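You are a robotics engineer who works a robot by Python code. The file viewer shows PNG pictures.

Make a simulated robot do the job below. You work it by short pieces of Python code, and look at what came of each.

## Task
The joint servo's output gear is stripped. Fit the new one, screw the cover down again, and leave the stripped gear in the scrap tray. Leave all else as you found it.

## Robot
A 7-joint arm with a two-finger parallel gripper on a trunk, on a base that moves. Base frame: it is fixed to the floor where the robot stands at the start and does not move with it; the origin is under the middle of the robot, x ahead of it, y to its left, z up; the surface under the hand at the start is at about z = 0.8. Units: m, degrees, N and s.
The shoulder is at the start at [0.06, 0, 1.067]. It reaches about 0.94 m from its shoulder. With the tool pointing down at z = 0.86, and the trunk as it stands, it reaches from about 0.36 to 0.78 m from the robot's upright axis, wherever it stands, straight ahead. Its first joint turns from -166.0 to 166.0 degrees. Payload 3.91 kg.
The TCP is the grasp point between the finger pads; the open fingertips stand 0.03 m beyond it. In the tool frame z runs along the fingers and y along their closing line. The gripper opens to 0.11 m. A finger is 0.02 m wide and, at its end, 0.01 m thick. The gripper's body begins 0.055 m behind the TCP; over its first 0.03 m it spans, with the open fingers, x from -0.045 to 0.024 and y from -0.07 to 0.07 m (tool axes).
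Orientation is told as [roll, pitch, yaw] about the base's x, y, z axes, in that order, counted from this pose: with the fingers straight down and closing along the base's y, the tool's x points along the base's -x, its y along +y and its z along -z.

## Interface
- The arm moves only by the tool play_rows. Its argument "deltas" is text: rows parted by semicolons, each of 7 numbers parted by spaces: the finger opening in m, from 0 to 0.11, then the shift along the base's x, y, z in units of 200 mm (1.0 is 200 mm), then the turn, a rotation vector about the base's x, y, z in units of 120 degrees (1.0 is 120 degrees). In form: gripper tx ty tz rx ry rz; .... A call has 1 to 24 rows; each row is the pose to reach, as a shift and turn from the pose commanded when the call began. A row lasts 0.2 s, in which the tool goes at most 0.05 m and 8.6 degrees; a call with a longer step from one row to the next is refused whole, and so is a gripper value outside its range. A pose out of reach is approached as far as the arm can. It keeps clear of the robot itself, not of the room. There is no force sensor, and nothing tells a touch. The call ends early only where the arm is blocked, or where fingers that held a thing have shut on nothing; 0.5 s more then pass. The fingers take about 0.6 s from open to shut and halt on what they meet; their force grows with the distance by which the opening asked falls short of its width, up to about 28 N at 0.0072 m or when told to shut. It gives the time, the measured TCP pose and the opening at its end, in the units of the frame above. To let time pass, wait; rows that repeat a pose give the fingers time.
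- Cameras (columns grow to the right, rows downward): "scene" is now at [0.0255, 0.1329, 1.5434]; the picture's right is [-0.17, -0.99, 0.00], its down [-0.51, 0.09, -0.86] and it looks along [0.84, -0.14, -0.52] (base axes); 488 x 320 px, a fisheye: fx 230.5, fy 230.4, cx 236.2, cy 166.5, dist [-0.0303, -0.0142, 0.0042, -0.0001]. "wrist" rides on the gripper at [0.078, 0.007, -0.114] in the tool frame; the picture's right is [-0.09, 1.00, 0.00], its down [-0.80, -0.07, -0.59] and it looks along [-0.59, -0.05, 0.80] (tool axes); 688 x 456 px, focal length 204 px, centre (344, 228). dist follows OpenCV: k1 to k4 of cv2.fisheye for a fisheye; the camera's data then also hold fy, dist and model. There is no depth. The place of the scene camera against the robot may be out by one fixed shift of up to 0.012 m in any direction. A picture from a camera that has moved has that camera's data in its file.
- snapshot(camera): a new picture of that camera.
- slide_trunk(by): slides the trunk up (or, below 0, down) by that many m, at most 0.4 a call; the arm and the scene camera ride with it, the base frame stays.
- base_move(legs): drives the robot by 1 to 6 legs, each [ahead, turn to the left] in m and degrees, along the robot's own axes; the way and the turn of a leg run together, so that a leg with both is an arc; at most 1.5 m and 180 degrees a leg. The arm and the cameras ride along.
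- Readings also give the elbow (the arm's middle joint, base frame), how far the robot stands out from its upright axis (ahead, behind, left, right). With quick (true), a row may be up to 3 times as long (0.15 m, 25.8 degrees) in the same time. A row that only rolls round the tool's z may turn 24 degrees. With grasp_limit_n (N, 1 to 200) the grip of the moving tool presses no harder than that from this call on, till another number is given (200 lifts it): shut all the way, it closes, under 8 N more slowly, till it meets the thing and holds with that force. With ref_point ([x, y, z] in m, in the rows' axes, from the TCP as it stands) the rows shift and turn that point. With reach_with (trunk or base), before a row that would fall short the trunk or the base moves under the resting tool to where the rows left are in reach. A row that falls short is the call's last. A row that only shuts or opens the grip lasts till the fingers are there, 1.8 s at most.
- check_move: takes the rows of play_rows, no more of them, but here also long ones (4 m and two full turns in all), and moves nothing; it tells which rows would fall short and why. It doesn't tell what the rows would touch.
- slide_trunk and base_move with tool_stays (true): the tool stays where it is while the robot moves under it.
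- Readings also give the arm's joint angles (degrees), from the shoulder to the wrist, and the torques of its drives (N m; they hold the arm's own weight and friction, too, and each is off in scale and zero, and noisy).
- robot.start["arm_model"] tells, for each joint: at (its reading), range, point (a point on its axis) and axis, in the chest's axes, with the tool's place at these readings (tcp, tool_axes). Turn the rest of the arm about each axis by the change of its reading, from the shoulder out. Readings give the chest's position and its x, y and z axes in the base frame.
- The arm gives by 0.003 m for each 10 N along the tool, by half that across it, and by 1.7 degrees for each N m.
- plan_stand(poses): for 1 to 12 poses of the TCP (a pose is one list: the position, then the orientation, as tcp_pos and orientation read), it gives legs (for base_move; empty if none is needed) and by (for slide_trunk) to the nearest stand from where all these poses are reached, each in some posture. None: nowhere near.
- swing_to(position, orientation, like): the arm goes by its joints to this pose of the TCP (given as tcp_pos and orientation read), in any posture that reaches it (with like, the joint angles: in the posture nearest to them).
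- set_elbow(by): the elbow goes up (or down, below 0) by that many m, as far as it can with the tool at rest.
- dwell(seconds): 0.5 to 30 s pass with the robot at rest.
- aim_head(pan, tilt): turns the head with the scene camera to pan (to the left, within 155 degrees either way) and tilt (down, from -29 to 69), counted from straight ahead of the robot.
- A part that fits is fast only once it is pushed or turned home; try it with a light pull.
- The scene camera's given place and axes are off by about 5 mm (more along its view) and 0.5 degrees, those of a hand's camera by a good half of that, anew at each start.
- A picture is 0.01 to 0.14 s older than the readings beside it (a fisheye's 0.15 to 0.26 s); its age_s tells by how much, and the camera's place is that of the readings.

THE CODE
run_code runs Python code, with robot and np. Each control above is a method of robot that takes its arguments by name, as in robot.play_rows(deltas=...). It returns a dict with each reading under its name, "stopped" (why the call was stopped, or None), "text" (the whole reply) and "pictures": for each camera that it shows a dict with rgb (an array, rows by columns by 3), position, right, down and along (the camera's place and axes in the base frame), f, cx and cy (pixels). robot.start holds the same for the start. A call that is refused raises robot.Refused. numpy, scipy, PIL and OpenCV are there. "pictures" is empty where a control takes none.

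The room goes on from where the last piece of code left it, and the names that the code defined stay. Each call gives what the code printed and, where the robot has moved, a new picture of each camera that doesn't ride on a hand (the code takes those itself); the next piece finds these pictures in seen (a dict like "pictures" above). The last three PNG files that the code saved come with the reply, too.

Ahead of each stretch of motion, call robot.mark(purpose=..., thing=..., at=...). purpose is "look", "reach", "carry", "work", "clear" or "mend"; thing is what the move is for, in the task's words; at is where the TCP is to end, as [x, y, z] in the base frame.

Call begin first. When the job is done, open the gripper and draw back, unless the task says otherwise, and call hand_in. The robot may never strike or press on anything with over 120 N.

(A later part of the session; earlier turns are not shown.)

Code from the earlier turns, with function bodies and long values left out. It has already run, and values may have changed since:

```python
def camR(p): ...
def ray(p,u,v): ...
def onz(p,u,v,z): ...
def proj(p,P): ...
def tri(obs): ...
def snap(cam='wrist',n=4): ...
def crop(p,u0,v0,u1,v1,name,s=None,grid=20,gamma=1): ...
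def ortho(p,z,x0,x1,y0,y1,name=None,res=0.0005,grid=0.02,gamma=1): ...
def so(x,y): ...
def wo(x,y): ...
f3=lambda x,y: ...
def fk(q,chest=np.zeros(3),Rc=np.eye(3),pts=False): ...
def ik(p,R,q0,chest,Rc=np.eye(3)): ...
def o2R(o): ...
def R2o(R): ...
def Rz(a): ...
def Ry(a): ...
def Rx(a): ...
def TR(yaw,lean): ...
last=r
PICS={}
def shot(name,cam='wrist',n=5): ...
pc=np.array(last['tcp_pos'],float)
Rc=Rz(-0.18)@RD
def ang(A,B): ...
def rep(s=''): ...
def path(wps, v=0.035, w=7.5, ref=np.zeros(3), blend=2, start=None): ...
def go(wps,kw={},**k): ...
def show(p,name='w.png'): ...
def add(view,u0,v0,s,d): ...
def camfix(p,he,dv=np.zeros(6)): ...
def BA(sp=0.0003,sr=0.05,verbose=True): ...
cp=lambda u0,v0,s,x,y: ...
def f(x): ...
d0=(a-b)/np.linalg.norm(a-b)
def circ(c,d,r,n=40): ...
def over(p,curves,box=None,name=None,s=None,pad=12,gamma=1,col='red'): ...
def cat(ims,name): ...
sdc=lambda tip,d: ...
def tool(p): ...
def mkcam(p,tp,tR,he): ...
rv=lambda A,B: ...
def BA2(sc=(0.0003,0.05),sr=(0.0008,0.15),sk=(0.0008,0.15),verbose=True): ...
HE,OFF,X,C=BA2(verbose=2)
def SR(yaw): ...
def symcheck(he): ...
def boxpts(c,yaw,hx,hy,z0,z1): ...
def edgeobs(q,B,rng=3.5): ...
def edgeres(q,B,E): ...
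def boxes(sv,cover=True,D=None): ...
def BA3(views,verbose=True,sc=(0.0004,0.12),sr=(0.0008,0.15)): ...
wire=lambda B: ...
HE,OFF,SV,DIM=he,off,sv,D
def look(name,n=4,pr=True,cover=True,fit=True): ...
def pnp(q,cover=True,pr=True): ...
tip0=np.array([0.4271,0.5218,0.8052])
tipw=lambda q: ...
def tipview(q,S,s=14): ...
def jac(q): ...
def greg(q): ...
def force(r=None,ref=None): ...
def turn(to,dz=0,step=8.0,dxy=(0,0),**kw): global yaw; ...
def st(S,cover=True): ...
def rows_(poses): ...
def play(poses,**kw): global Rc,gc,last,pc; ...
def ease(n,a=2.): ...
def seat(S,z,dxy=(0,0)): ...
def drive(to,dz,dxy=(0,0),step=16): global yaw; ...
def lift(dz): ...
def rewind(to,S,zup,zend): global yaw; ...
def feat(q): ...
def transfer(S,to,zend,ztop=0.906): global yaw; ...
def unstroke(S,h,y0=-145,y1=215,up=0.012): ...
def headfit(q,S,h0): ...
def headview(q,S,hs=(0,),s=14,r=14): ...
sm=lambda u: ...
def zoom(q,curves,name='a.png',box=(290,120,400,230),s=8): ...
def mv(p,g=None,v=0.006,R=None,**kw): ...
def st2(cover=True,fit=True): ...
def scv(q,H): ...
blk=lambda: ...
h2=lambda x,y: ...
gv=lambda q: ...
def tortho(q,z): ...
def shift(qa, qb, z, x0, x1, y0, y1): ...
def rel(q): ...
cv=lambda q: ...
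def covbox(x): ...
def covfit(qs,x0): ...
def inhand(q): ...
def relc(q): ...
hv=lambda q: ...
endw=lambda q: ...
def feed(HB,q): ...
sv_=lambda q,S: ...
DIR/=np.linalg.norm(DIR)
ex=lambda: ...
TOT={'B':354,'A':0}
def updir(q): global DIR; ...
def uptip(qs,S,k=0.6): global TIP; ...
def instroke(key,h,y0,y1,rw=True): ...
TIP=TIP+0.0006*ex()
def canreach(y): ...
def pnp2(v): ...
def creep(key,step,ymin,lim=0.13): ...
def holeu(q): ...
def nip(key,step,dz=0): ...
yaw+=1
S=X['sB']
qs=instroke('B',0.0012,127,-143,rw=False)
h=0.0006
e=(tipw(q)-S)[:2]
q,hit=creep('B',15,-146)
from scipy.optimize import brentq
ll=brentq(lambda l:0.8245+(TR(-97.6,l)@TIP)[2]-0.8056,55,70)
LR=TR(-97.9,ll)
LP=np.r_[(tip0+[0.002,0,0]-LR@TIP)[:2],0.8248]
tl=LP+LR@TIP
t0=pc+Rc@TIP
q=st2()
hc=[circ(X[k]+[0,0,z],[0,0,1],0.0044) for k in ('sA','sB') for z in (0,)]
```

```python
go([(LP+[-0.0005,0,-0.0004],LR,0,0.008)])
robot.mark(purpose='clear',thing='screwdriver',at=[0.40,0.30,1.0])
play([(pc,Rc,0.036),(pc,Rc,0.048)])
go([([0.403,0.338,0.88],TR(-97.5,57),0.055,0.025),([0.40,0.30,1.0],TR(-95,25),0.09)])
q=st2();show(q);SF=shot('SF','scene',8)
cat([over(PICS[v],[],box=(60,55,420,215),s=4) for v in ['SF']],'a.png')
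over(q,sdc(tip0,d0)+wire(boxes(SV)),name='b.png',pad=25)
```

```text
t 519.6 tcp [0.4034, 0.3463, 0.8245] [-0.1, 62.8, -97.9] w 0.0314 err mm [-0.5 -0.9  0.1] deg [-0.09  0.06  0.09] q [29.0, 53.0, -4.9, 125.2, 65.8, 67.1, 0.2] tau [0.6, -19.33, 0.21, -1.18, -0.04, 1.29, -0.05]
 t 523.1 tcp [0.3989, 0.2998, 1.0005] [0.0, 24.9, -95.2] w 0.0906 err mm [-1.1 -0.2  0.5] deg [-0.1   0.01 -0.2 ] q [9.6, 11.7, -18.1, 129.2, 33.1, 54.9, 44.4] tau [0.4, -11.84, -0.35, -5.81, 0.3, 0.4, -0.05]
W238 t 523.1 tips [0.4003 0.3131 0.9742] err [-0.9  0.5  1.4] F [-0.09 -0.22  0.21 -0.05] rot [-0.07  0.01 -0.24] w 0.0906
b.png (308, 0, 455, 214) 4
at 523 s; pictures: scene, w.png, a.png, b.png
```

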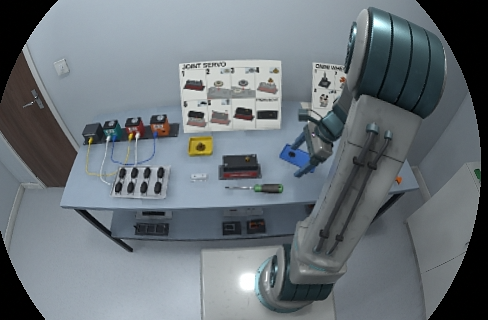

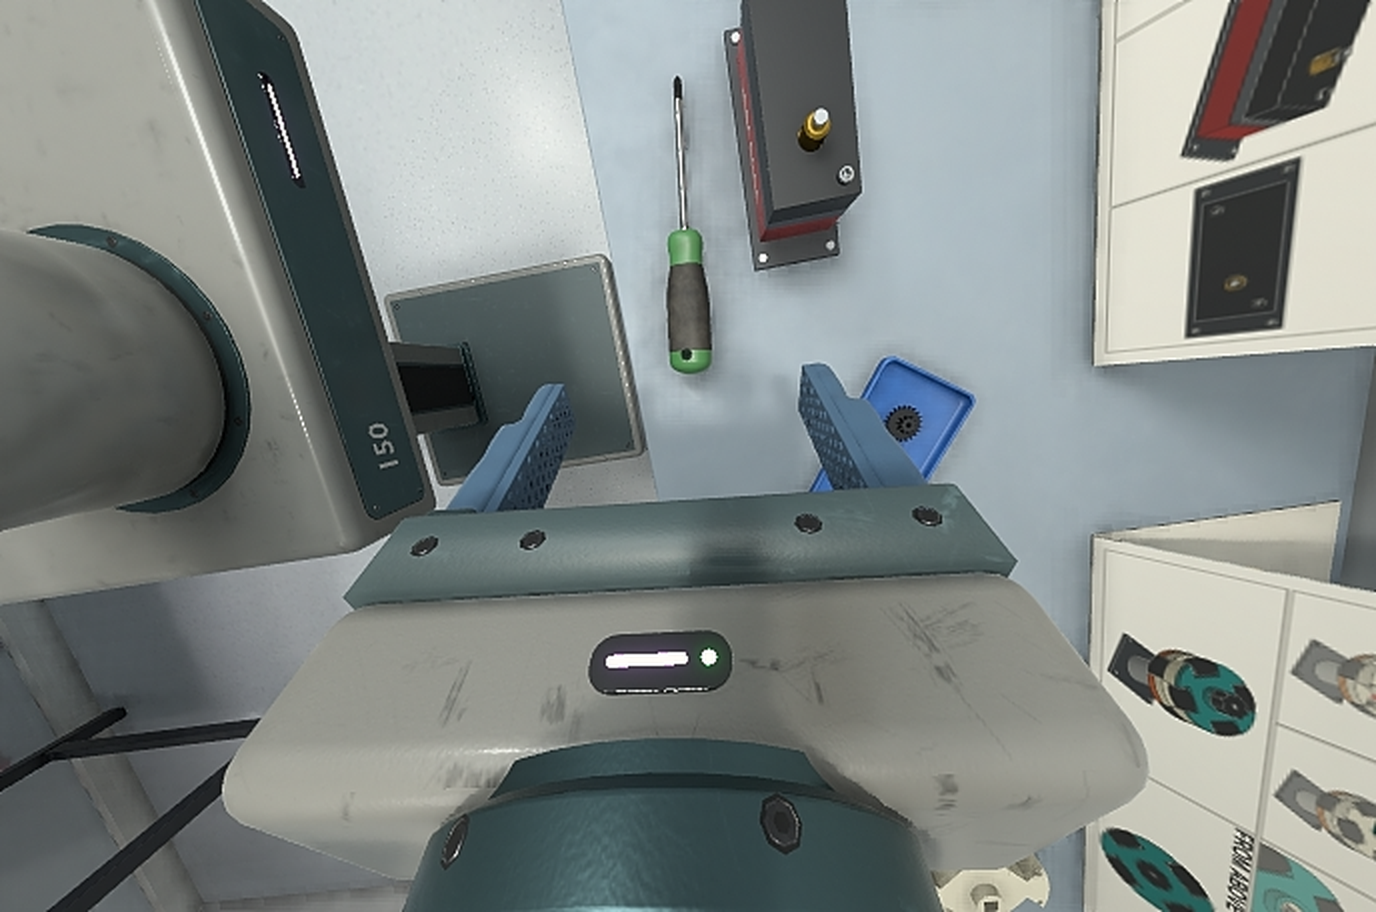

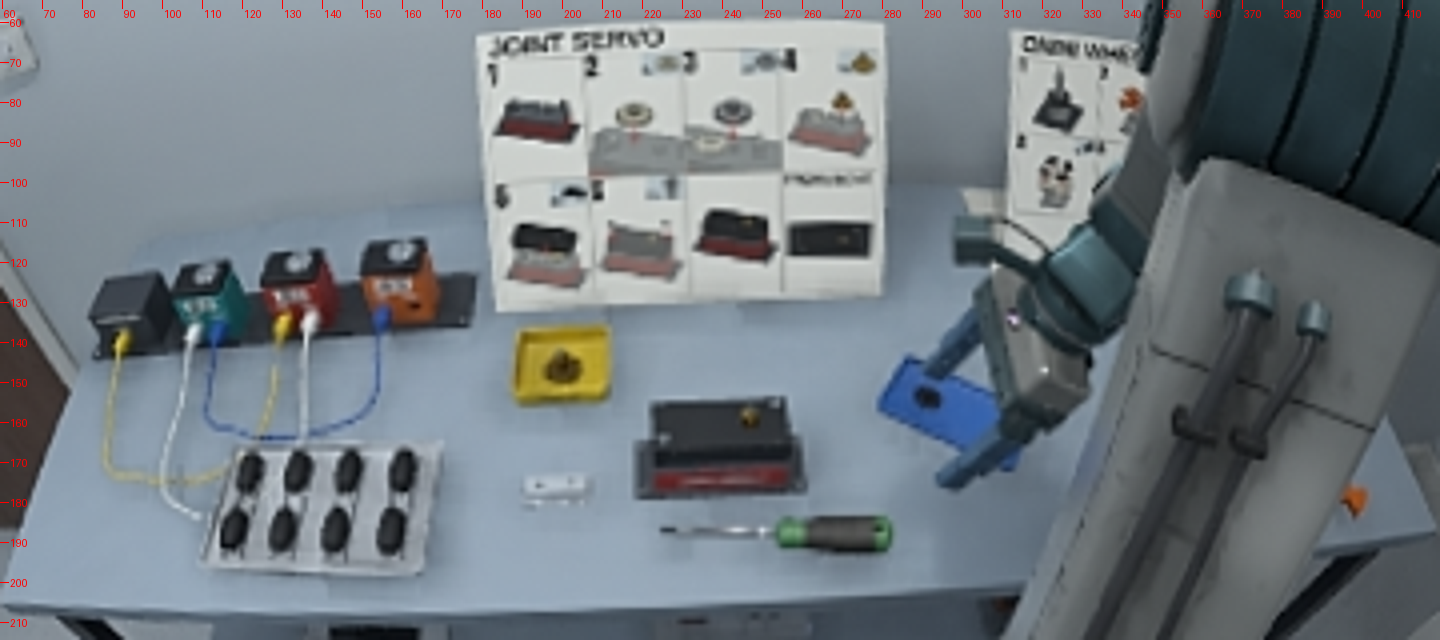

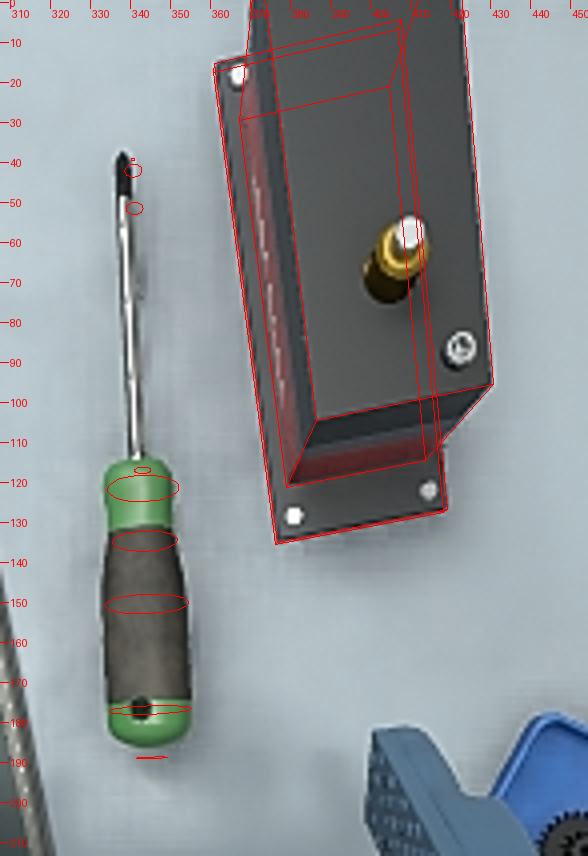

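Request:
hand_in()

```text
Handed in.
```

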